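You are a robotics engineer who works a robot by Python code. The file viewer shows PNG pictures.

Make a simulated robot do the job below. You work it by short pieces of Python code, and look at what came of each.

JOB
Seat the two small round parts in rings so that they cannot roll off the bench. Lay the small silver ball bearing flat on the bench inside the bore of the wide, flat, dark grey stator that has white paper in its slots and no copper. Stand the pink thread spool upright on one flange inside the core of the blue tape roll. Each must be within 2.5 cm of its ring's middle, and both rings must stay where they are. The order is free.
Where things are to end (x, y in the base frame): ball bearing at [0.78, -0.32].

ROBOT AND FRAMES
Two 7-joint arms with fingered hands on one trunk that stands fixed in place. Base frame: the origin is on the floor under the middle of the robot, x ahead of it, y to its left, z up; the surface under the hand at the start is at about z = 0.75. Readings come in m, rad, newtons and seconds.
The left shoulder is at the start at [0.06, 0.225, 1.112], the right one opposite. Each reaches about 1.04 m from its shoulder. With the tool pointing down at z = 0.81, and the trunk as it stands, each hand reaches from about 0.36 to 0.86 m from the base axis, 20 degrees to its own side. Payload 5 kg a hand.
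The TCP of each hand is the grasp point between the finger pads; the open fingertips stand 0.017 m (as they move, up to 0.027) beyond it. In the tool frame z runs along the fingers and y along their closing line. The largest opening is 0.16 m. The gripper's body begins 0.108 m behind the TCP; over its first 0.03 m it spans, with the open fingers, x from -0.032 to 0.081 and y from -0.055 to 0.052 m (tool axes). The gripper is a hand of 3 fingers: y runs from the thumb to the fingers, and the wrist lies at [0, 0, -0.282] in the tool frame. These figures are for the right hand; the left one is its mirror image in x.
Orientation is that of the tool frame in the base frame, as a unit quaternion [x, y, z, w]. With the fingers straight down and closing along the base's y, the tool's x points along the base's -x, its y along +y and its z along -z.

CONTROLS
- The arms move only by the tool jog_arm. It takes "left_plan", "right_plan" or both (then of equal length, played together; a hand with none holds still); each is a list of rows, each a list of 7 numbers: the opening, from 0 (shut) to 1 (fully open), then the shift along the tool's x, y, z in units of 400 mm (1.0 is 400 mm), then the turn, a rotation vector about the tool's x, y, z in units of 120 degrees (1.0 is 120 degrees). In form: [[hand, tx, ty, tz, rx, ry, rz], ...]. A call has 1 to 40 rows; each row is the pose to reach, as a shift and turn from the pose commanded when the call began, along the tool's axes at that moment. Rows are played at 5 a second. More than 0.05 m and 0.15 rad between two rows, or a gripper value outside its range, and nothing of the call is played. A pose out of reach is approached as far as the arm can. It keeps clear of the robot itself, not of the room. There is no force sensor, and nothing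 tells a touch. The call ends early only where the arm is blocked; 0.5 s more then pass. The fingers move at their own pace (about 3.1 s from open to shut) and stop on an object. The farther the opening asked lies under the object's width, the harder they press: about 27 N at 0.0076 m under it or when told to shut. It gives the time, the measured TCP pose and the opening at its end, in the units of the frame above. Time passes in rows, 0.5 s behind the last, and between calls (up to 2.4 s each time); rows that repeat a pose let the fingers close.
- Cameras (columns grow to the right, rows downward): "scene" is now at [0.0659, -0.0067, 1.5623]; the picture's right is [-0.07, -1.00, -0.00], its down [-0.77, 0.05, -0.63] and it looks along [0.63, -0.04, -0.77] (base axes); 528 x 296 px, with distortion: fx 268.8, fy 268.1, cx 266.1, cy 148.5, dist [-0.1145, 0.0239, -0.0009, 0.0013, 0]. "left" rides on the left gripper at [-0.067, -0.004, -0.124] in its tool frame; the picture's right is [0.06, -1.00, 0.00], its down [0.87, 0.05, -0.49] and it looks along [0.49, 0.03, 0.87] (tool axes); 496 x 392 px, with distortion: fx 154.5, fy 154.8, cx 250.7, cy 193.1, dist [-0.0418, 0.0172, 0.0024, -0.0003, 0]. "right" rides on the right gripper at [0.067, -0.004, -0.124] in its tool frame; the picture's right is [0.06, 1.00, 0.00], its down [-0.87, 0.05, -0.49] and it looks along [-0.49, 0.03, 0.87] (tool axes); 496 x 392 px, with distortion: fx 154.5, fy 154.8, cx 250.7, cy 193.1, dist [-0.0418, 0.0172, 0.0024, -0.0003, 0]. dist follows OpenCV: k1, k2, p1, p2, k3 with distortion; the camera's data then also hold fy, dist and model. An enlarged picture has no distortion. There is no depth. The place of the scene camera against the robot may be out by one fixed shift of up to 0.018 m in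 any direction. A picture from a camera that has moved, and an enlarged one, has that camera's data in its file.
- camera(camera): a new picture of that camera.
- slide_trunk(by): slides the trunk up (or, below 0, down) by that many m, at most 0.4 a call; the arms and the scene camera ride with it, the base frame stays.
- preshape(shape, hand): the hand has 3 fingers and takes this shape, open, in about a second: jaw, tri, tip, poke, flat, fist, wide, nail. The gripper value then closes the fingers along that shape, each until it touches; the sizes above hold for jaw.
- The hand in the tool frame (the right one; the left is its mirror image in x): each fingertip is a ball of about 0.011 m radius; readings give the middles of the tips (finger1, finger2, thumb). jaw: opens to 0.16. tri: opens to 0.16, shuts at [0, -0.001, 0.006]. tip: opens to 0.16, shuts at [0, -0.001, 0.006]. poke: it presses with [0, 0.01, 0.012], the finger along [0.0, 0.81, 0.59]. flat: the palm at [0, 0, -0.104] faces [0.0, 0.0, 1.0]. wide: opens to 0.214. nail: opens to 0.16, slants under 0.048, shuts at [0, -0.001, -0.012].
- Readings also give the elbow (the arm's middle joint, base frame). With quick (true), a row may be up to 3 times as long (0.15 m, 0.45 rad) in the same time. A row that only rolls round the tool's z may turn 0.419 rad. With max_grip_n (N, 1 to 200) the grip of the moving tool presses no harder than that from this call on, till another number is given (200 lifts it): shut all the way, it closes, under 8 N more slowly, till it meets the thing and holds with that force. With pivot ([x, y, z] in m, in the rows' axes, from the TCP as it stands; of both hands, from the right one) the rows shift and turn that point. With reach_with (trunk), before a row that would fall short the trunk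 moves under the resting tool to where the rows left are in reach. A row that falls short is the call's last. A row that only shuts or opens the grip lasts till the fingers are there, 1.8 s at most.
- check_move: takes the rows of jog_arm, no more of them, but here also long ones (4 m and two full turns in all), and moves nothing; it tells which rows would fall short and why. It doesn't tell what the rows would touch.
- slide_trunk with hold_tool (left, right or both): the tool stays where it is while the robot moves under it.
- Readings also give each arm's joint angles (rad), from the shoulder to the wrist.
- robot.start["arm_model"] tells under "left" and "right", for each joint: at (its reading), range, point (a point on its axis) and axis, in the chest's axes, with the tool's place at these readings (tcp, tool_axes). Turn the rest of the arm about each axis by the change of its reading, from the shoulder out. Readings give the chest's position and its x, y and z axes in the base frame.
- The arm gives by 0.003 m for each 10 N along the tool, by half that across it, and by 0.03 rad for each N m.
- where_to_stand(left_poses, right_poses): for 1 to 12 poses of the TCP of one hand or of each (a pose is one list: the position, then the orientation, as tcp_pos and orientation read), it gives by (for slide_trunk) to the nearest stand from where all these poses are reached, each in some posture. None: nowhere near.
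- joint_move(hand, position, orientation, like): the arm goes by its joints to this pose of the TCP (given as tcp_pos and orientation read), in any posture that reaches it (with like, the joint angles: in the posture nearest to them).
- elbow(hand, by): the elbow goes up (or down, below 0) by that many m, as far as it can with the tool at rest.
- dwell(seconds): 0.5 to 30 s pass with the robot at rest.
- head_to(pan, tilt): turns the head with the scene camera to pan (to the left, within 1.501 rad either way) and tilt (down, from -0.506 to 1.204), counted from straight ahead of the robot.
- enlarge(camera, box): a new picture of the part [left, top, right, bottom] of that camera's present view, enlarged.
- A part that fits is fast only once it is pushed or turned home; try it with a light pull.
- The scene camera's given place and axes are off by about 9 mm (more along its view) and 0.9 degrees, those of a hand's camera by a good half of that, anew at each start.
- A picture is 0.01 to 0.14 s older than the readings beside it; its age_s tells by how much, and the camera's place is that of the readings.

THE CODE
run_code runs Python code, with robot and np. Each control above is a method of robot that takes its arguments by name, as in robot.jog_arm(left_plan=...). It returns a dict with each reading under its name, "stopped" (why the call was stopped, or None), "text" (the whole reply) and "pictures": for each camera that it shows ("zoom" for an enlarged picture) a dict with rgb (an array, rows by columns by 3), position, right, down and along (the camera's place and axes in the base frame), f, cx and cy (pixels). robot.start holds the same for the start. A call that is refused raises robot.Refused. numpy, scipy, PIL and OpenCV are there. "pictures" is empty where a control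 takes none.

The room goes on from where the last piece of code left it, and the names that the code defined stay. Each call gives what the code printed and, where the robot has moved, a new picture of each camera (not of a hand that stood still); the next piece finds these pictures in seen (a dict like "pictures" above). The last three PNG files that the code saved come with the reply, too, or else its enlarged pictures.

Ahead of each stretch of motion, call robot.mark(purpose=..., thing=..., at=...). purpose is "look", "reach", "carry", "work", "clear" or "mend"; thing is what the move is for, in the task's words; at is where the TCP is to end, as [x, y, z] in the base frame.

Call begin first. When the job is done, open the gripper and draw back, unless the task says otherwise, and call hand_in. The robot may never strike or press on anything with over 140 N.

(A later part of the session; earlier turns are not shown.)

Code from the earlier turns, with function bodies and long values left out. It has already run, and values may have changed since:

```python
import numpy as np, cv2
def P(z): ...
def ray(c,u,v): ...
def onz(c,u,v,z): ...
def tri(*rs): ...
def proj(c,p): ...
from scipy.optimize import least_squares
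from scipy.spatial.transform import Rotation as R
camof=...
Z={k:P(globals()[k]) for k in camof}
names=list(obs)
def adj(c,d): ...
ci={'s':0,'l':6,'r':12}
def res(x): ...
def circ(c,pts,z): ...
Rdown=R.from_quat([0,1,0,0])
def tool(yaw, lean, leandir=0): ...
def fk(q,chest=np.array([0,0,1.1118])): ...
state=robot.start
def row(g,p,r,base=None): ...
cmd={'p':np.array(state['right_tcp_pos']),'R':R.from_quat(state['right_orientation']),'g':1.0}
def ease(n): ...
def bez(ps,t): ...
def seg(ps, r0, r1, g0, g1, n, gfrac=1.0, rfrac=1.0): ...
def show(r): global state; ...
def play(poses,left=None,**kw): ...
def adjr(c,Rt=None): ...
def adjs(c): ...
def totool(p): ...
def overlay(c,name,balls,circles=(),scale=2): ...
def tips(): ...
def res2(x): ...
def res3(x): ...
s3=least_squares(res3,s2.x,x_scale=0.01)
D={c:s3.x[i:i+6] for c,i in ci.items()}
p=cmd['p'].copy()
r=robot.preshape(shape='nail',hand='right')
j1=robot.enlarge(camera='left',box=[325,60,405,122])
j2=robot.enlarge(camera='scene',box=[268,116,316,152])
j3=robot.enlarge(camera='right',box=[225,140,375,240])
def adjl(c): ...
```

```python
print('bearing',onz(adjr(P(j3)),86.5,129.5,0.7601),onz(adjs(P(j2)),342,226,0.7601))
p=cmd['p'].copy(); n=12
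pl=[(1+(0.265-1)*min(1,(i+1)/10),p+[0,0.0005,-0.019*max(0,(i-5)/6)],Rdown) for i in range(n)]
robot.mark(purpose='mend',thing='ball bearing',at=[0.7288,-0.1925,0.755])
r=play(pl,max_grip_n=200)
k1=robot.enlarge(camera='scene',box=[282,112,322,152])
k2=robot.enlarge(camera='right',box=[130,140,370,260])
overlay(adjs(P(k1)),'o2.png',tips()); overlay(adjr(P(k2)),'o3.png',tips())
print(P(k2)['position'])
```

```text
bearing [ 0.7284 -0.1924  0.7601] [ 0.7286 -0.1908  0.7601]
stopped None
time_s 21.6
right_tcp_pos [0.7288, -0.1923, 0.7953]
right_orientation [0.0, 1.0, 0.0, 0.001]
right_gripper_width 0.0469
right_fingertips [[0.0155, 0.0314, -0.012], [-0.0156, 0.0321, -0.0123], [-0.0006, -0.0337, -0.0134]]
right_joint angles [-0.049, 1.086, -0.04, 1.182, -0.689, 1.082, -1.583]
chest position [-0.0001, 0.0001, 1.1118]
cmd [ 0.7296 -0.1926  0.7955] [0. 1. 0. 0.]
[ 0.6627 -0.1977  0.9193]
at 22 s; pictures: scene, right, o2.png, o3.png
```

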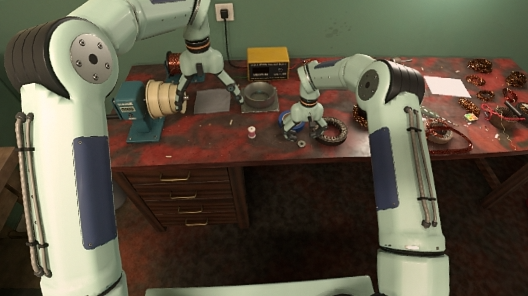

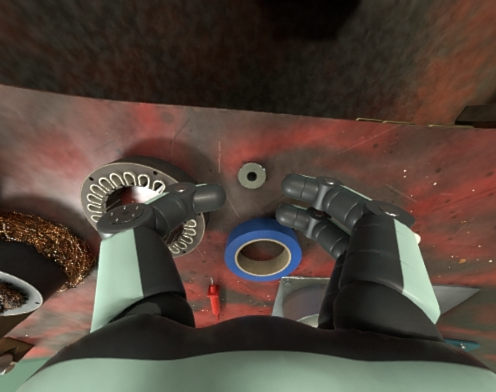

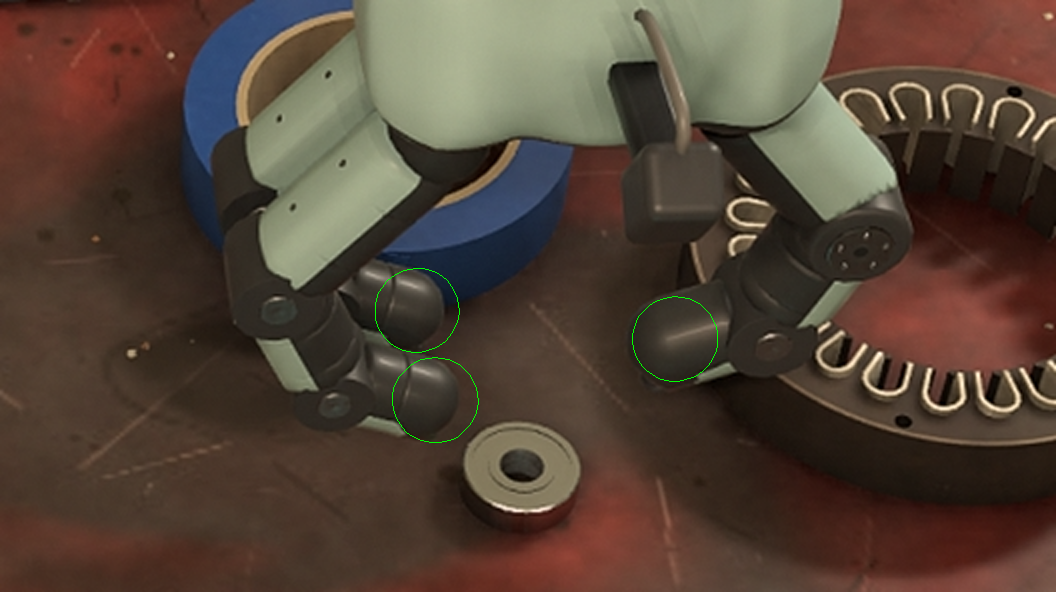

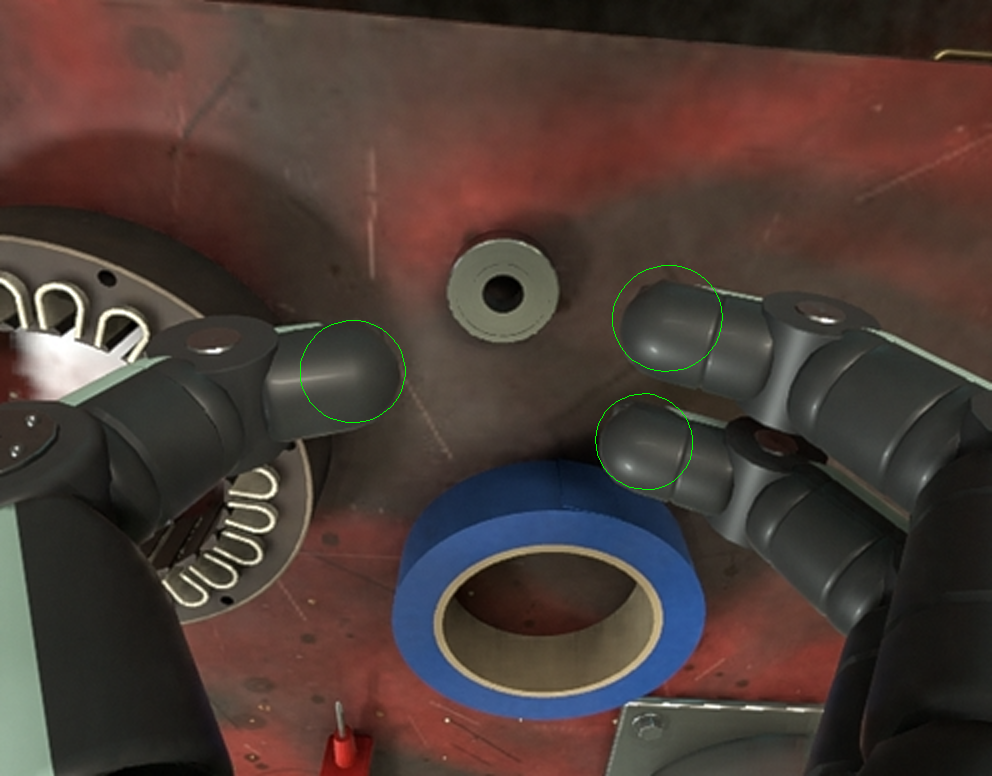

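```python
Rn=tool(-25,0); p=cmd['p'].copy(); tgt=np.array([0.7287,-0.1924,0.748])
zs_=[0.794,0.791,0.787,0.780,0.771,0.762,0.755,0.751,0.749,0.748]
ys_=[4,11,18,23,25,25,25,25,25,25]
pl=[(0.265,np.r_[p[:2]+(tgt-p)[:2]*min(1,(i+1)/4),z],tool(-y,0)) for i,(z,y) in enumerate(zip(zs_,ys_))]
r=play(pl)
k1=robot.enlarge(camera='scene',box=[282,122,322,158])
k2=robot.enlarge(camera='right',box=[180,155,330,255])
overlay(adjs(P(k1)),'o2.png',tips()); overlay(adjr(P(k2)),'o3.png',tips())
print(P(k2)['position'])
```

```text
stopped None
time_s 23.8
right_tcp_pos [0.7282, -0.1928, 0.7492]
right_orientation [0.217, 0.976, 0.0, -0.001]
right_gripper_width 0.041
right_fingertips [[0.0145, 0.032, -0.0123], [-0.0156, 0.0321, -0.0123], [-0.0006, -0.0337, -0.0134]]
right_joint angles [-0.065, 1.164, -0.119, 1.159, -0.588, 1.0, -1.168]
chest position [-0.0003, 0.0001, 1.1119]
cmd [ 0.7287 -0.1924  0.748 ] [0.2164 0.9763 0.     0.    ]
[ 0.6667 -0.1684  0.8735]
at 24 s; pictures: scene, right, o2.png, o3.png
```

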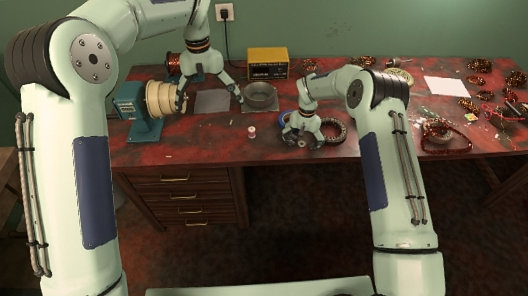

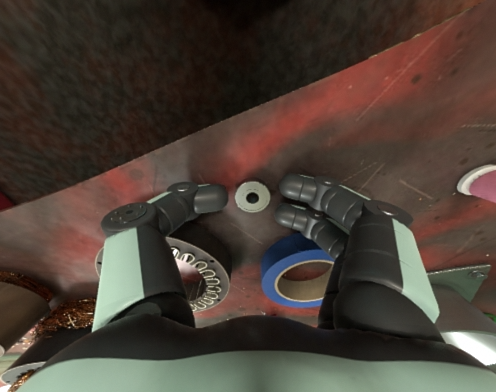

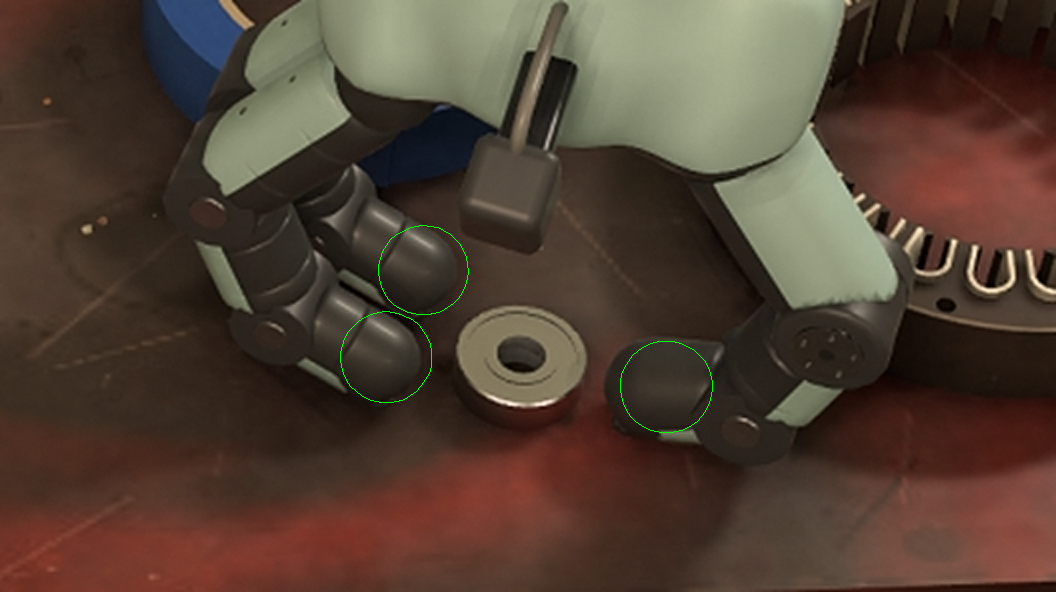

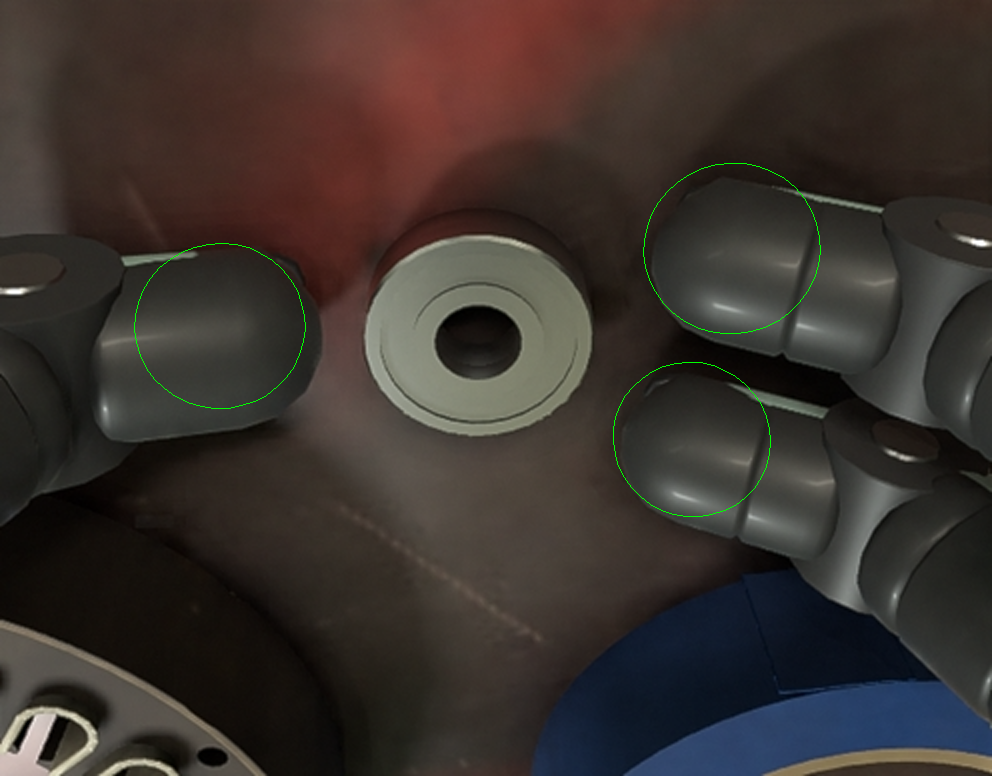

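```python
p=cmd['p']+[0,0,-0.001]
r=play([(0,p,Rn)]*8,max_grip_n=6)
k1=robot.enlarge(camera='scene',box=[290,132,314,156])
k2=robot.enlarge(camera='right',box=[210,165,295,230])
print(P(k2)['position'])
```

```text
stopped None
time_s 25.5
right_tcp_pos [0.7271, -0.1904, 0.748]
right_orientation [0.217, 0.976, 0.0, -0.001]
right_gripper_width 0.0234
right_fingertips [[0.0152, 0.0216, -0.012], [-0.0148, 0.021, -0.0118], [0.0002, -0.0247, -0.0147]]
right_joint angles [-0.066, 1.164, -0.119, 1.164, -0.586, 0.993, -1.162]
chest position [-0.0003, 0.0001, 1.1118]
cmd [ 0.7287 -0.1924  0.747 ] [0.2164 0.9763 0.     0.    ]
[ 0.6664 -0.167   0.8717]
at 26 s; pictures: scene, right, 105_zoom.png, 106_zoom.png
```

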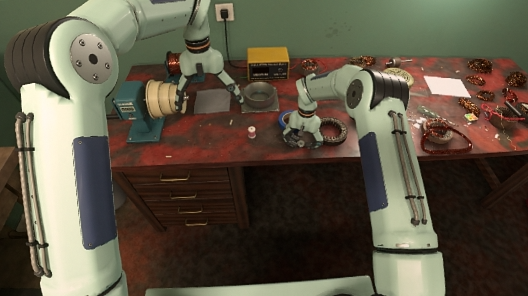

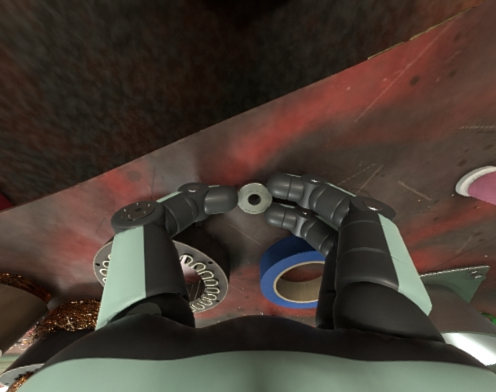

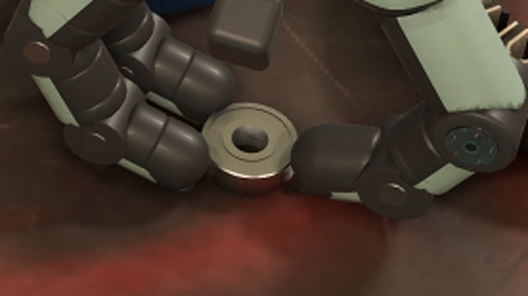

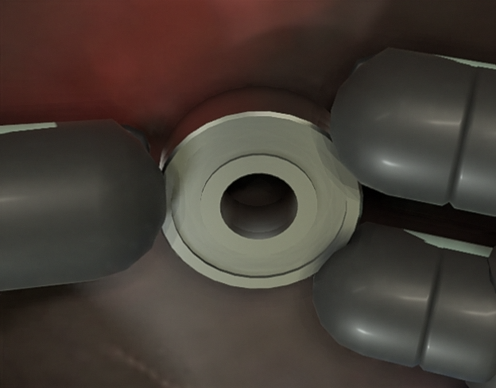

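```python
robot.mark(purpose='carry',thing='ball bearing',at=[0.786,-0.318,0.78])
p=cmd['p'].copy()
r=play([(0,p+[0,0,d],Rn) for d in (0.004,0.011,0.018,0.022)])
k1=robot.enlarge(camera='scene',box=[288,126,316,154])
k2=robot.enlarge(camera='right',box=[210,165,295,230])
print(P(k2)['position'])
```

```text
stopped None
time_s 26.7
right_tcp_pos [0.7277, -0.1915, 0.7693]
right_orientation [0.215, 0.977, 0.0, -0.001]
right_gripper_width 0.0232
right_fingertips [[0.0152, 0.0216, -0.012], [-0.0148, 0.021, -0.0118], [0.0002, -0.0247, -0.0147]]
right_joint angles [-0.077, 1.129, -0.119, 1.176, -0.592, 1.023, -1.175]
chest position [-0.0001, 0.0001, 1.1118]
cmd [ 0.7287 -0.1924  0.769 ] [0.2164 0.9763 0.     0.    ]
[ 0.6642 -0.1681  0.8937]
at 27 s; pictures: scene, right, 109_zoom.png, 110_zoom.png
```

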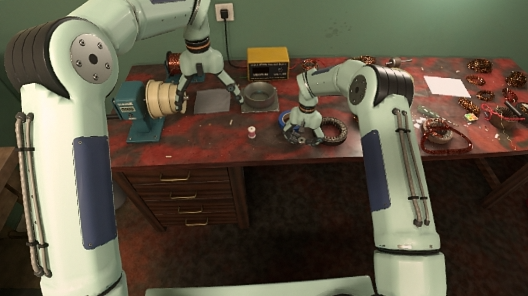

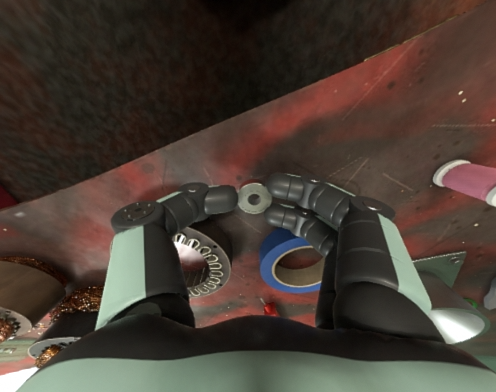

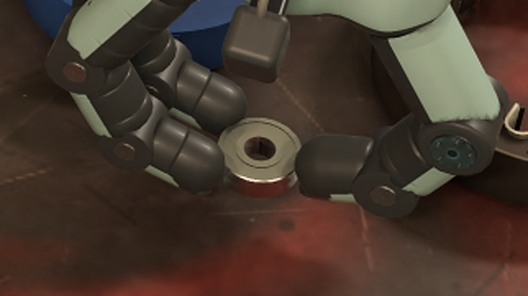

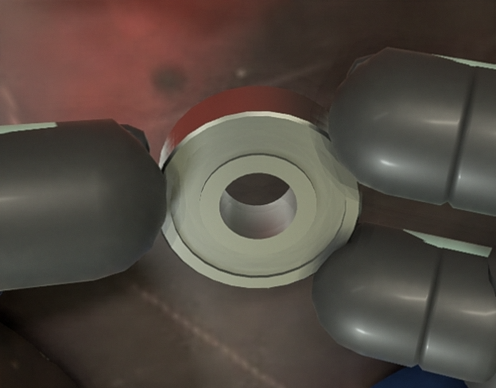

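```python
print(circ(adj(Z['zb'],D['r']),[(64,220),(250,56),(426,190),(220,352),(113,115),(380,290)],0.7773))
p=cmd['p'].copy(); tgt=np.array([0.7848,-0.3178,0.790])
pl=seg([p,p+[0,0,0.05],[0.745,-0.23,0.805],[0.7848,-0.3178,0.812],tgt],Rn,Rn,0,0,12)
for g,q,_ in pl: print(q)
print(robot.check_move(right_plan=[row(*q) for q in pl])['text'])
```

```text
(array([ 0.7857, -0.3169,  0.0718]), np.float64(0.00020449605091515943))
[ 0.7287 -0.1924  0.7718]
[ 0.7291 -0.1933  0.78  ]
[ 0.7311 -0.1979  0.7919]
[ 0.7367 -0.2105  0.8016]
[ 0.7445 -0.2282  0.8059]
[ 0.7532 -0.2476  0.8071]
[ 0.7619 -0.267   0.8066]
[ 0.77   -0.2851  0.8049]
[ 0.7769 -0.3004  0.8021]
[ 0.782  -0.3117  0.7981]
[ 0.7845 -0.3172  0.7927]
[ 0.7848 -0.3178  0.79  ]
every row is in reach
right fingertips at the last pose, as now bent (base frame): [[0.78, -0.292, 0.802], [0.807, -0.305, 0.802], [0.774, -0.34, 0.804]]
at 27 s; pictures: scene
```

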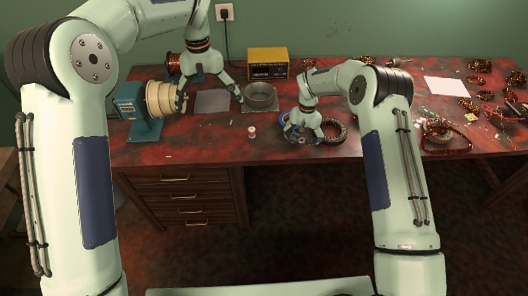

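```python
r=play(pl)
m1=robot.enlarge(camera='scene',box=[304,106,358,152])
m2=robot.enlarge(camera='right',box=[150,120,350,270])
print(P(m2)['position'])
st=np.array([0.7857,-0.3169,0.7773])
overlay(adjs(P(m1)),'o2.png',tips(),[(st,0.0455),(st,0.0718)]); overlay(adjr(P(m2)),'o3.png',tips(),[(st,0.0455),(st,0.0718)])
```

```text
stopped None
time_s 29.4
right_tcp_pos [0.7833, -0.317, 0.7884]
right_orientation [0.215, 0.977, 0.0, -0.001]
right_gripper_width 0.0232
right_fingertips [[0.0152, 0.0216, -0.012], [-0.0148, 0.021, -0.0118], [0.0002, -0.0247, -0.0147]]
right_joint angles [0.098, 1.236, -0.119, 0.74, -0.637, 1.342, -1.541]
chest position [0.0, 0.0001, 1.1118]
cmd [ 0.7848 -0.3178  0.79  ] [0.2164 0.9763 0.     0.    ]
[ 0.7216 -0.2927  0.9136]
at 29 s; pictures: scene, right, o2.png, o3.png
```

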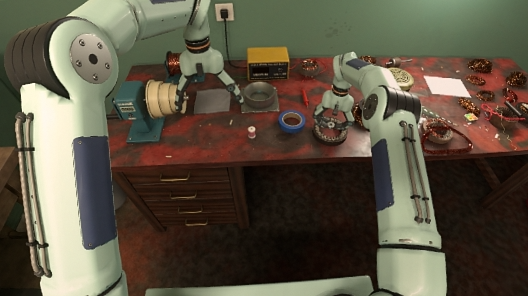

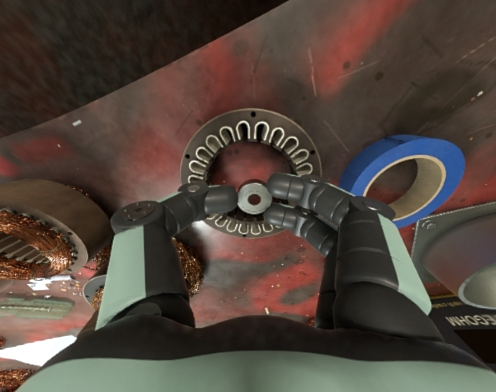

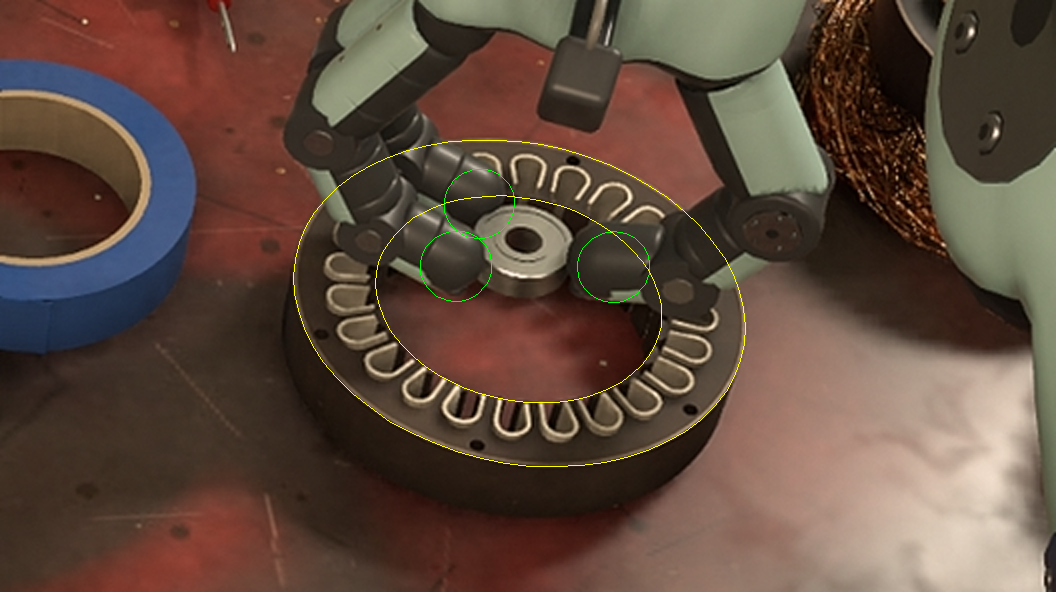

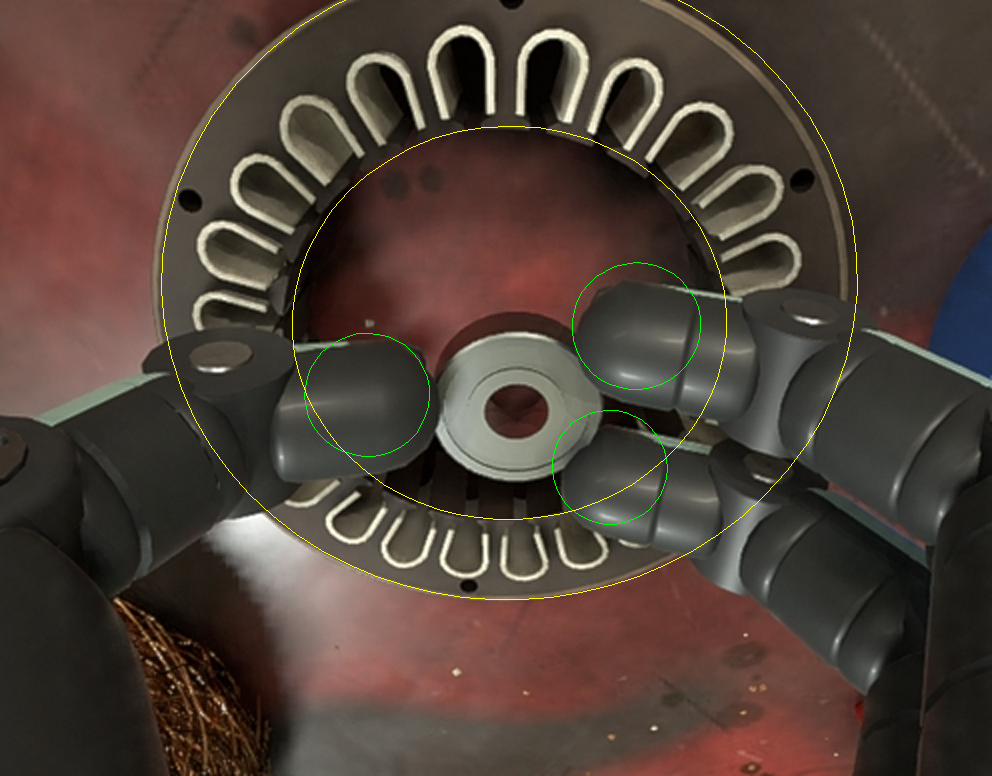

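```python
c=adjr(P(m2)); Rt=R.from_quat(state['right_orientation'])
camt=np.array([0.067,-0.004,-0.124]); tcp_true=P(m2)['position']-Rt.apply(camt); print('tcp by cam',tcp_true)
def tool_ray(c,u,v):
    o,d=ray(c,u,v); return Rt.inv().apply(o-tcp_true),Rt.inv().apply(d)
for n,(u,v),x in (('tDIP',(110.5,178),0.0095),('fDIP',(405,157),0.0236)):
    o,d=tool_ray(c,u,v); print(n,o+d*(x-o[0])/d[0])
for n,a,b in (('tDIP',(110.5,178),(339,145)),('fDIP',(405,157),(184,120)),('bear',(258,205.5),(260,120))):
    p,e=tri(ray(c,*a),ray(adjs(P(m1)),*b)); print(n,Rt.inv().apply(p-tcp_true),e)
o,d=tool_ray(c,258,205.5)
for z in (-0.012,-0.010,-0.008): 
    print(z,o+d*(z-o[2])/d[2],circ(c,[(218,203),(260,166),(300,203),(260,240)],tcp_true[2]-z))
# paper loop tops: radius of loop apexes against height, seen from the two sides
ap_r=[(231,12.5),(277,14.5),(180,28),(327,31),(262,290),(230,287),(198,283)]
for z in (0.7773,0.779,0.781,0.783):
    print(z,circ(c,ap_r+[(100,120),(400,128)],z), circ(adjs(P(m1)),[(282,221),(254,219),(163,148),(355,176),(262,77),(288,83)],z))
print(circ(c,[(76,140),(255,299),(424,140),(120,48),(385,45)],0.7773),circ(adjs(P(m1)),[(147,142),(275,232),(372,165),(290,76),(190,207)],0.7773))
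```

```text
tcp by cam [ 0.7838 -0.3171  0.7895]
tDIP [ 0.0095 -0.048  -0.0187]
fDIP [ 0.0236  0.047  -0.0201]
tDIP [ 0.012  -0.046  -0.0225] [0.0006, 0.0006]
fDIP [ 0.0222  0.0487 -0.0176] [0.0005, 0.0005]
bear [-0.0039  0.0036 -0.0096] [0.0013, 0.0013]
-0.012 [-0.0022  0.0021 -0.012 ] (array([ 0.7867, -0.3158,  0.0154]), np.float64(0.00040551567571000223))
-0.01 [-0.0034  0.0022 -0.01  ] (array([ 0.7879, -0.3161,  0.0157]), np.float64(0.0004124000178392234))
-0.008 [-0.0046  0.0024 -0.008 ] (array([ 0.789 , -0.3165,  0.0159]), np.float64(0.0004192843600049727))
0.7773 (array([ 0.7863, -0.3194,  0.0637]), np.float64(0.0011719905959032897)) (array([ 0.7876, -0.3179,  0.0633]), np.float64(0.001015614206696193))
0.779 (array([ 0.7855, -0.3191,  0.0629]), np.float64(0.001157957331011289)) (array([ 0.786 , -0.3172,  0.0632]), np.float64(0.0010134525611412426))
0.781 (array([ 0.7846, -0.3187,  0.062 ]), np.float64(0.0011414476074213253)) (array([ 0.7841, -0.3165,  0.063 ]), np.float64(0.0010109094486805553))
0.783 (array([ 0.7836, -0.3183,  0.0611]), np.float64(0.0011249378838081511)) (array([ 0.7823, -0.3157,  0.0629]), np.float64(0.001008366335906001))
(array([ 0.7862, -0.3185,  0.071 ]), np.float64(0.0013900160895351094)) (array([ 0.7864, -0.317 ,  0.0718]), np.float64(0.0003647654987405241))
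at 29 s; pictures: none, as the robot has not moved
```

```python
p=cmd['p'].copy(); tgt=np.array([0.7835,-0.3192,0.7755])
r=play(seg([p,tgt],Rn,Rn,0,0,4))
m1=robot.enlarge(camera='scene',box=[310,112,352,148])
m2=robot.enlarge(camera='right',box=[150,120,350,270])
print(P(m2)['position']-Rn.apply(camt))
```

```text
stopped None
time_s 30.5
right_tcp_pos [0.7819, -0.3176, 0.7746]
right_orientation [0.215, 0.977, 0.0, -0.001]
right_gripper_width 0.0232
right_fingertips [[0.0152, 0.0216, -0.012], [-0.0148, 0.021, -0.0118], [0.0002, -0.0247, -0.0147]]
right_joint angles [0.106, 1.251, -0.115, 0.747, -0.632, 1.312, -1.531]
chest position [-0.0002, -0.0, 1.1118]
cmd [ 0.7835 -0.3192  0.7755] [0.2164 0.9763 0.     0.    ]
[ 0.7825 -0.3181  0.7758]
at 31 s; pictures: scene, right, 119_zoom.png, 120_zoom.png
```

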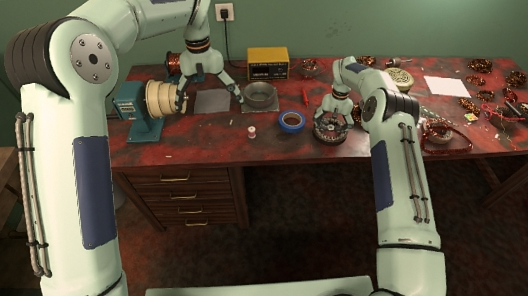

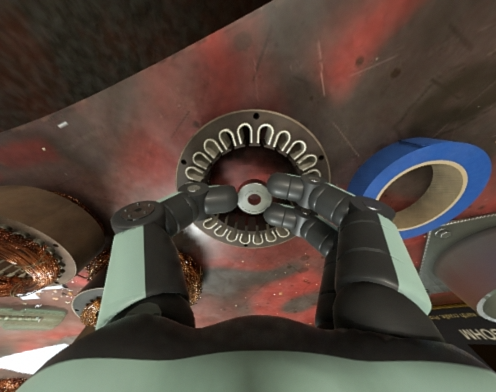

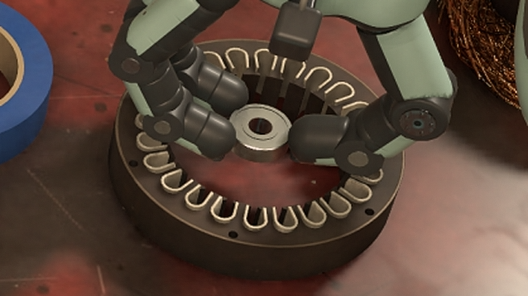

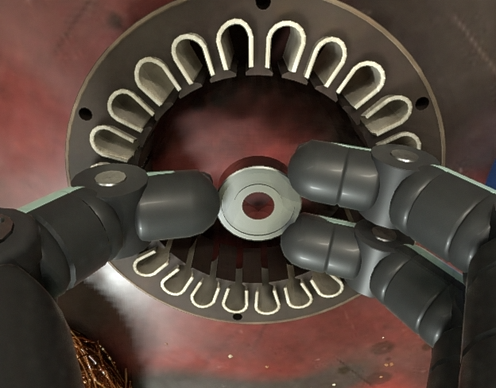

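```python
robot.mark(purpose='clear',thing='ball bearing',at=[0.783,-0.318,0.776])
p=cmd['p'].copy()
r=play([(0.24,p,Rn),(0.24,p,Rn)],max_grip_n=200)
m1=robot.enlarge(camera='scene',box=[310,112,352,148])
m2=robot.enlarge(camera='right',box=[170,120,330,250])
```

```text
stopped None
time_s 32.1
right_tcp_pos [0.782, -0.3177, 0.775]
right_orientation [0.215, 0.977, 0.0, -0.001]
right_gripper_width 0.0373
right_fingertips [[0.0156, 0.03, -0.0115], [-0.0152, 0.0305, -0.0121], [0.0003, -0.0316, -0.0128]]
right_joint angles [0.106, 1.25, -0.115, 0.747, -0.632, 1.312, -1.529]
chest position [-0.0001, -0.0, 1.1118]
cmd [ 0.7835 -0.3192  0.7755] [0.2164 0.9763 0.     0.    ]
at 32 s; pictures: scene, right, 123_zoom.png, 124_zoom.png
```

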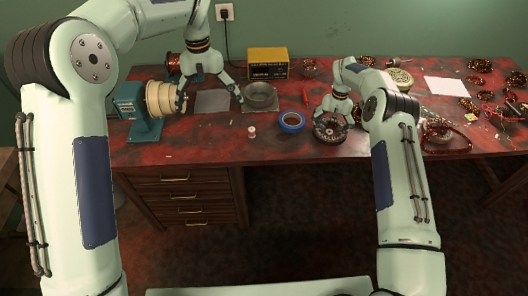

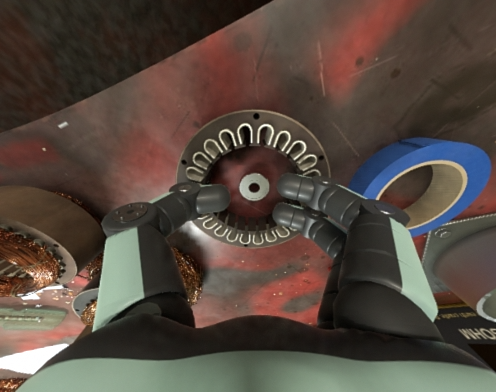

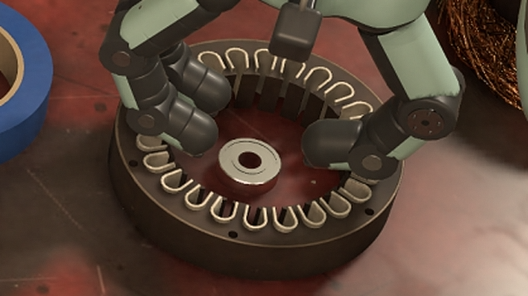

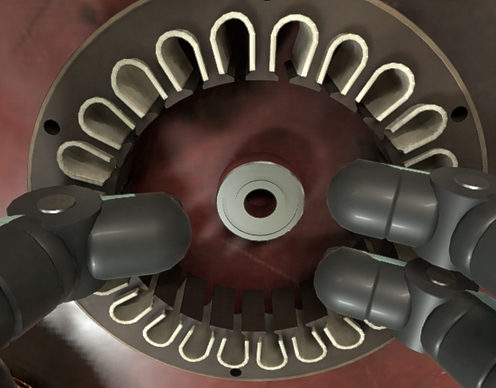

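```python
print('bearing placed',onz(adjr(P(m2)),260,203,0.7601),onz(adjs(P(m1)),249,160,0.7601))
# held bearing (picture k2 after the lift): top centre at pixel (259,206), tool (0.0002,0.0007), 0.748 -> bench+0.0098
ck=P(k2); tk=ck['position']-Rn.apply(camt)
def adjR(c,d,Rt):
    M=Rt*Rdown.inv(); return adj(c,np.r_[M.apply(d[:3]),M.apply(d[3:])])
def res4(x):
    r=list(res2(x)); pts=x[18:-6].reshape(-1,3); zb=pts[7:,2].mean()
    r.append((zb-0.7492)/0.001)
    p=tk+Rn.apply([0.0002,0.0007,-(pts[5,2]-0.7482)])
    r+=list((proj(adjR(ck,x[12:18],Rn),p)-[259,206])/2.0)
    return np.array(r)
s4=least_squares(res4,s3.x,x_scale=0.01); print(s4.cost,s4.x[-6:],s4.fun[-3:])
print(s4.x[:18].reshape(3,6))
PT=dict(zip(names,s4.x[18:-6].reshape(-1,3)))
for n in names: print(n,PT[n])
D={c:s4.x[i:i+6] for c,i in ci.items()}
zb0=np.mean([PT[n][2] for n in names[7:]])
ZA={k:adj(Z[k],D[camof[k]]) for k in Z if k not in('i1','i2')}
for z in (0.772,0.774,0.776):
    print(z,circ(ZA['zc'],[(172,122),(255,66),(337,128),(255,183)],z),circ(ZA['zd'],[(135,180),(195,262),(375,30),(300,205),(185,30)],z),circ(ZA['h3'],[(210,345),(280,289),(354,345),(232,304),(335,308)],z))
print('thread',circ(ZA['z7'],[(233,165),(294,165),(263,188)],zb0+0.004))
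def clear(h,dy,lean,shift=0):
    Rt=tool(0,lean); out=[]
    yf,yt=0.0165+dy,0.0223+dy
    for a,b,rad in (([0.015,yf,0],[0.015,yf+0.020,-0.0155],0.011),([-0.015,yf,0],[-0.015,yf+0.020,-0.0155],0.011),([0,-yt,-0.001],[0,-yt-0.013,-0.0205],0.012)):
        q=Rt.apply(np.linspace(a,b,30))+[0,shift,h]; rr=np.hypot(q[:,0],q[:,1])
        out.append((np.hypot(np.maximum(0.038-rr,0),np.maximum(q[:,2]-0.0245,0))-rad).min())
    return np.array(out)
for h in (0.030,0.032,0.034,0.036):
    print(h,clear(h,0,11),clear(h,0.006,11),clear(h,0.006,11,-0.003))
```

```text
bearing placed [ 0.7879 -0.3175  0.7601] [ 0.7873 -0.3158  0.7601]
24.59026943234255 [-0.0012  0.0014  0.0011  0.001   0.      0.    ] [ 0.0365 -0.2586 -0.9483]
[[-0.0137  0.0044  0.0148 -0.0061  0.0081  0.0051]
 [-0.0072 -0.0064 -0.0027 -0.0028  0.0057  0.0024]
 [-0.0035 -0.0034  0.0051  0.0015  0.007   0.0041]]
h1 [ 0.733  -0.3621  0.7769]
h2 [ 0.7222 -0.2926  0.777 ]
h3 [ 0.7714 -0.2527  0.777 ]
h4 [ 0.8395 -0.28    0.7769]
h5 [ 0.8443 -0.3505  0.7769]
bear [ 0.7272 -0.193   0.7606]
spool [0.7882 0.0034 0.7921]
bA [0.8238 0.0536 0.7492]
bB [0.7693 0.0382 0.7491]
bC [ 0.7945 -0.0389  0.7492]
bD [0.7444 0.0236 0.7493]
bE [ 0.8631 -0.1964  0.7493]
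0.772 (array([ 0.8527, -0.1687,  0.0381]), np.float64(4.4714786153650377e-05)) (array([ 0.8516, -0.1692,  0.0382]), np.float64(0.0006871412395857146)) (array([ 0.8528, -0.1675,  0.0382]), np.float64(0.001113622377432108))
0.774 (array([ 0.8507, -0.1683,  0.038 ]), np.float64(4.460370649905787e-05)) (array([ 0.851 , -0.1678,  0.038 ]), np.float64(0.0006836242303747686)) (array([ 0.8506, -0.1679,  0.0377]), np.float64(0.001100622416078327))
0.776 (array([ 0.8487, -0.1679,  0.0379]), np.float64(4.4492626845096805e-05)) (array([ 0.8504, -0.1663,  0.0378]), np.float64(0.0006801072216732623)) (array([ 0.8484, -0.1682,  0.0373]), np.float64(0.0010876224548497723))
thread (array([0.7913, 0.0036, 0.0128]), np.float64(3.145292554185275e-09))
0.03 [0.0013 0.0063 0.0046] [-0.0019  0.0028 -0.0003] [-0.0003  0.0046 -0.0027]
0.032 [0.0029 0.0077 0.0058] [-0.0004  0.0042  0.0009] [ 0.0013  0.006  -0.0012]
0.034 [0.0044 0.0091 0.0069] [0.0012 0.0056 0.0023] [0.0028 0.0074 0.0004]
0.036 [0.0059 0.0104 0.0081] [0.0027 0.0072 0.0038] [0.0043 0.0088 0.0022]
at 32 s; pictures: none, as the robot has not moved
```

```python
Rs=tool(0,11)
p=cmd['p'].copy()
robot.mark(purpose='clear',thing='ball bearing',at=[0.78,-0.305,0.825])
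r=play(seg([p,p+[0,0,0.035],[0.781,-0.305,0.825]],Rn,Rn,0.24,0.28,5))
r=robot.preshape(shape='jaw',hand='right'); cmd['g']=1.0
grip=np.array([0.7872,0.001,0.7886]); hov=grip+[-0.002,0,0.036]
n=14
pl=seg([cmd['p'],[0.775,-0.2,0.85],[0.78,-0.01,0.865],hov],Rn,Rs,1.0,0.27,n,gfrac=0.85,rfrac=0.9)
e=np.r_[ease(8),np.ones(n-8)]
left=[[1.0,0,float(0.13*f/0.4),0,0,0,0] for f in e]
print(robot.check_move(right_plan=[row(*q) for q in pl],left_plan=left)['text'])
```

```text
stopped None
time_s 33.6
right_tcp_pos [0.78, -0.304, 0.8248]
right_orientation [0.215, 0.977, 0.0, -0.001]
right_gripper_width 0.0425
right_fingertips [[0.0151, 0.032, -0.011], [-0.0151, 0.033, -0.0123], [0.0003, -0.0343, -0.0135]]
right_joint angles [0.061, 1.168, -0.122, 0.803, -0.642, 1.36, -1.522]
chest position [-0.0001, -0.0, 1.1118]
cmd [ 0.781 -0.305  0.825] [0.2164 0.9763 0.     0.    ]
every row is in reach
left fingertips at the last pose, as now bent (base frame): [[0.692, 0.345, 1.034], [0.662, 0.345, 1.034], [0.677, 0.162, 1.035]]
right fingertips at the last pose, as now bent (base frame): [[0.772, 0.092, 0.815], [0.801, 0.092, 0.82], [0.786, -0.089, 0.819]]
at 34 s; pictures: scene, right
```

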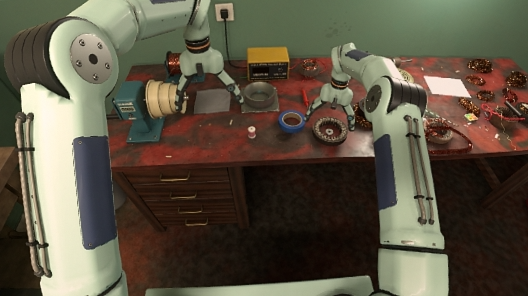

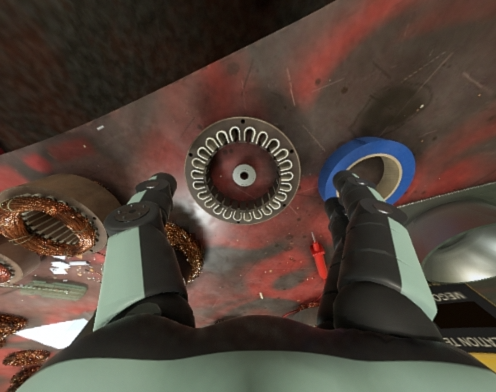

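```python
robot.mark(purpose='reach',thing='pink thread spool',at=[float(v) for v in grip])
r=play(pl,left=left)
print(r['left_tcp_pos'])
n1=robot.enlarge(camera='scene',box=[228,108,276,148])
n2=robot.enlarge(camera='right',box=[190,140,320,245])
tc=P(n2)['position']-Rs.apply(camt); print('tcp by cam',tc)
sp=PT['spool']
overlay(adjs(P(n1)),'o2.png',tips(),[(sp,0.014)]); overlay(adjr(P(n2)),'o3.png',tips(),[(sp,0.014),([sp[0],sp[1],zb0],0.014)])
```

```text
stopped None
time_s 37.7
right_tcp_pos [0.7842, 0.0014, 0.8244]
right_orientation [0.003, 0.995, 0.0, 0.095]
right_gripper_width 0.0419
right_fingertips [[0.0147, 0.0305, 0.0065], [-0.0154, 0.0314, 0.0062], [0.0, -0.0332, 0.0047]]
right_joint angles [-0.33, 1.255, -0.063, 0.942, -0.709, 1.061, -1.316]
chest position [-0.0001, 0.0002, 1.1118]
cmd [0.7852 0.001  0.8246] [-0.      0.9954  0.      0.0958]
[0.6765, 0.2543, 1.0399]
tcp by cam [0.785  0.0026 0.8257]
at 38 s; pictures: scene, right, left, o2.png, o3.png
```

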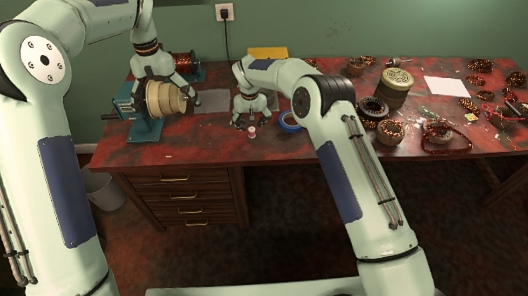

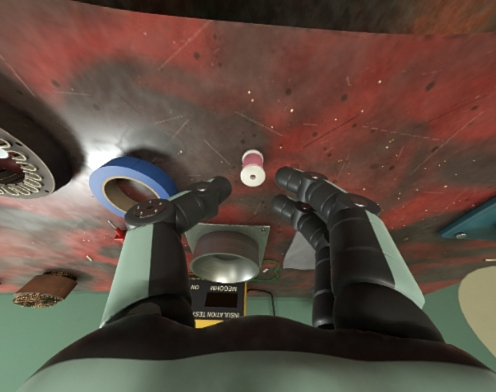

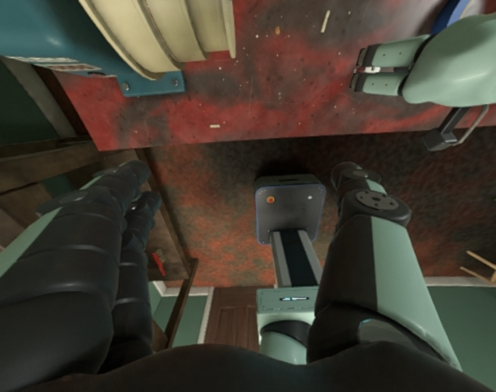

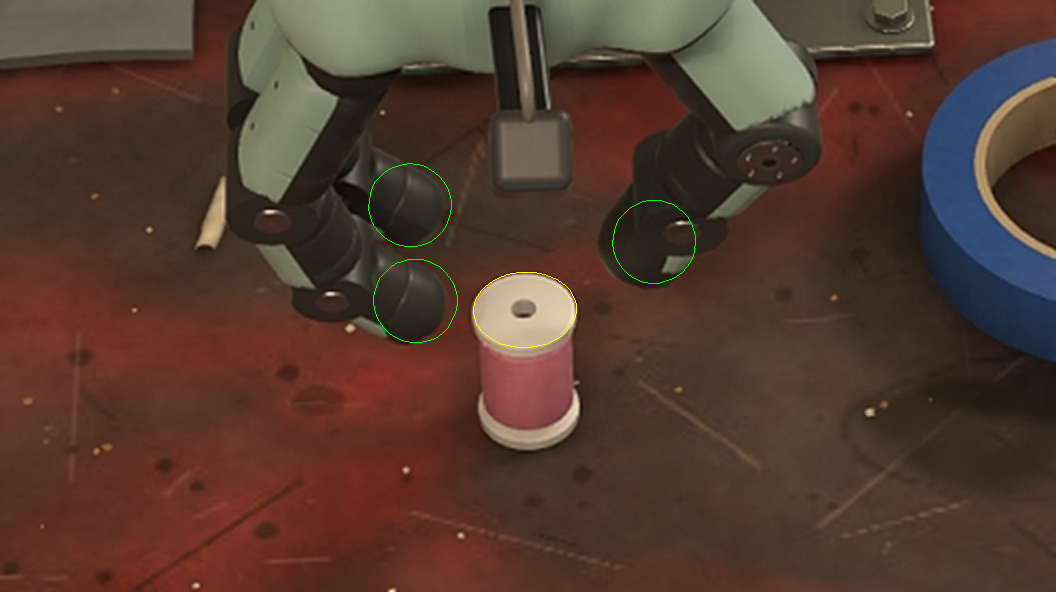

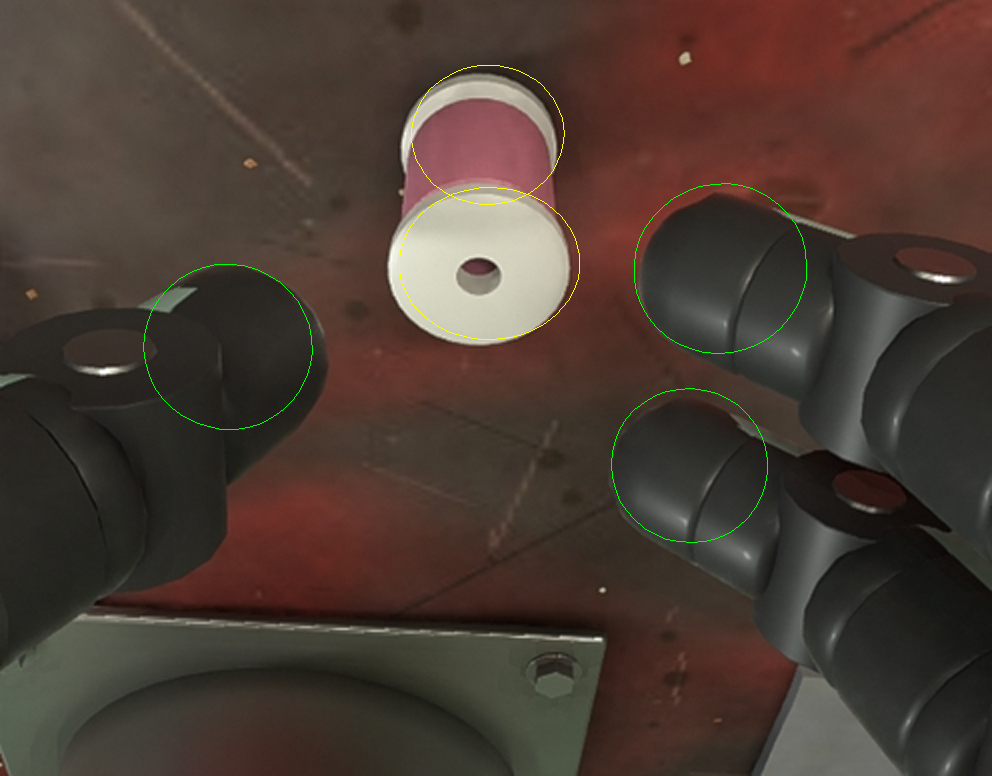

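```python
c=adjr(P(n2),Rs)
top=onz(c,239.3,137,0.7921+(tc[2]-0.8248)); print(top,circ(c,[(194.5,134),(284.5,136),(240,172),(240,96)],0.7921+(tc[2]-0.8248)))
rel=top-tc; print('spool top rel. tcp',rel)
want=Rs.apply([0,0.0024,0.0055])+[0,0,0.7921-0.7832]   # spool top relative to the TCP at the grip
d=rel-want; print('shift',d)
p=cmd['p'].copy(); tgt=p+d; print(tgt)
r=play(seg([p,[tgt[0],tgt[1],0.81],tgt],Rs,Rs,0.27,0.24,6))
n1=robot.enlarge(camera='scene',box=[232,114,272,148])
n2=robot.enlarge(camera='right',box=[200,150,310,240])
tc=P(n2)['position']-Rs.apply(camt); print('tcp by cam',tc)
overlay(adjs(P(n1)),'o2.png',tips(),[(sp,0.014)]); overlay(adjr(P(n2)),'o3.png',tips(),[(tc+want,0.014)])
```

```text
[0.7891 0.0019 0.793 ] (array([0.7887, 0.002 , 0.014 ]), np.float64(6.096556653971755e-05))
spool top rel. tcp [ 0.0041 -0.0007 -0.0327]
shift [ 0.003  -0.0031 -0.0362]
[ 0.7882 -0.0021  0.7884]
stopped None
time_s 39.3
right_tcp_pos [0.7885, -0.0034, 0.7886]
right_orientation [0.003, 0.995, 0.0, 0.095]
right_gripper_width 0.0389
right_fingertips [[0.015, 0.0298, 0.0068], [-0.0148, 0.0295, 0.0057], [-0.0001, -0.032, 0.0054]]
right_joint angles [-0.304, 1.314, -0.061, 0.916, -0.703, 1.016, -1.306]
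chest position [-0.0002, 0.0002, 1.1118]
cmd [ 0.7882 -0.0021  0.7884] [0.     0.9954 0.     0.0958]
tcp by cam [ 0.7886 -0.0015  0.7887]
at 39 s; pictures: scene, right, o2.png, o3.png
```

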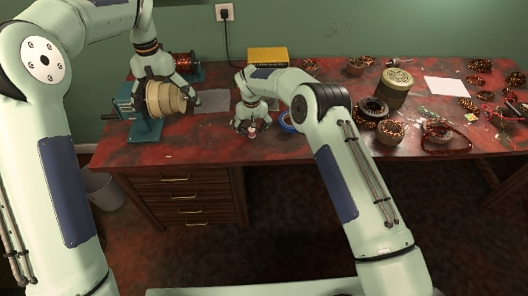

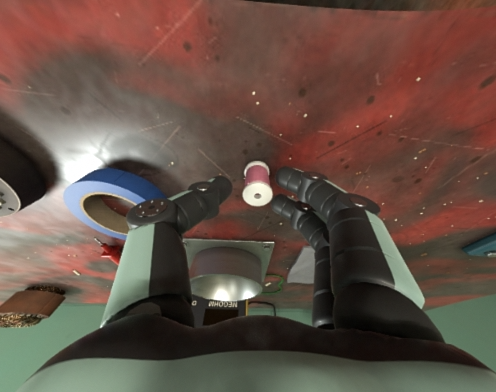

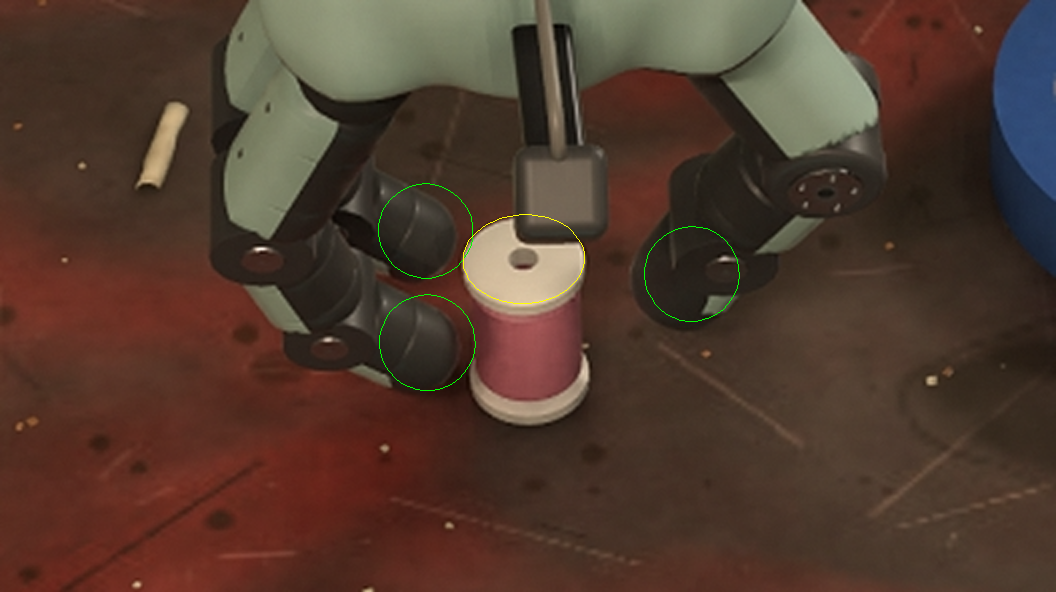

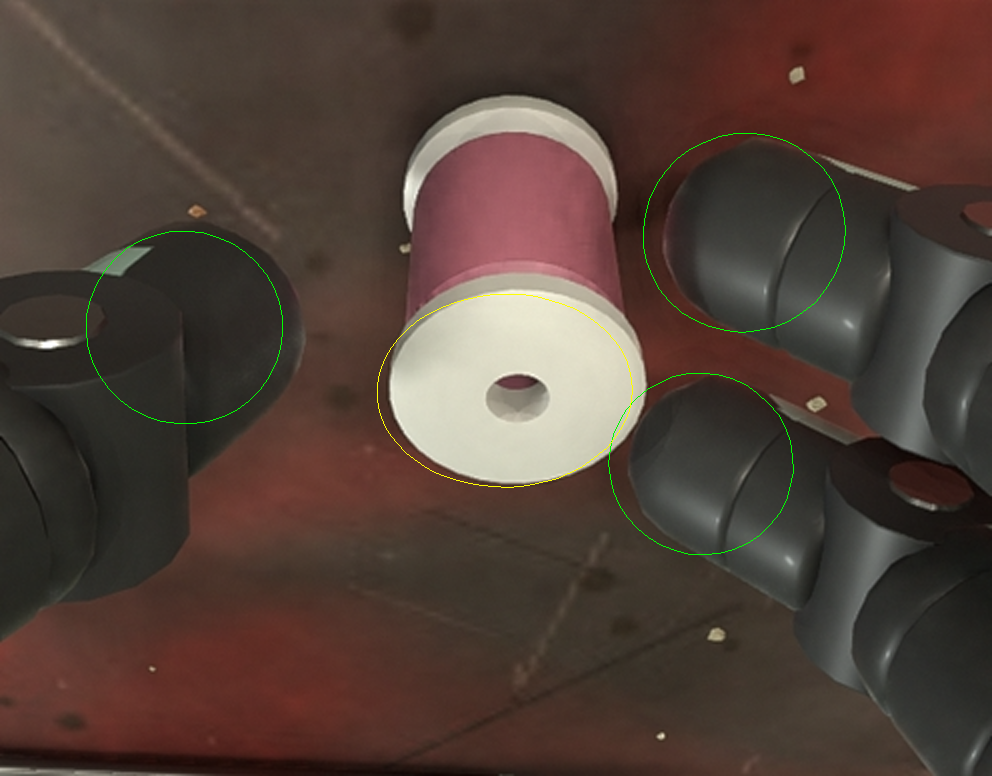

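```python
p=cmd['p']+[0,0.001,0]
r=play([(0,p,Rs)]*9,max_grip_n=6)
n1=robot.enlarge(camera='scene',box=[236,118,268,146])
n2=robot.enlarge(camera='right',box=[200,150,310,240])
tc=P(n2)['position']-Rs.apply(camt); print('tcp by cam',tc)
```

```text
stopped None
time_s 41.5
right_tcp_pos [0.7875, -0.0009, 0.7871]
right_orientation [0.003, 0.995, 0.0, 0.095]
right_gripper_width 0.008
right_fingertips [[0.0152, 0.0171, 0.0059], [-0.0152, 0.0134, 0.0054], [-0.001, -0.0142, 0.0047]]
right_joint angles [-0.305, 1.316, -0.061, 0.911, -0.703, 1.018, -1.306]
chest position [-0.0001, 0.0002, 1.1118]
cmd [ 0.7882 -0.0011  0.7884] [0.     0.9954 0.     0.0958]
tcp by cam [ 0.7885 -0.0004  0.7883]
at 41 s; pictures: scene, right, 139_zoom.png, 140_zoom.png
```

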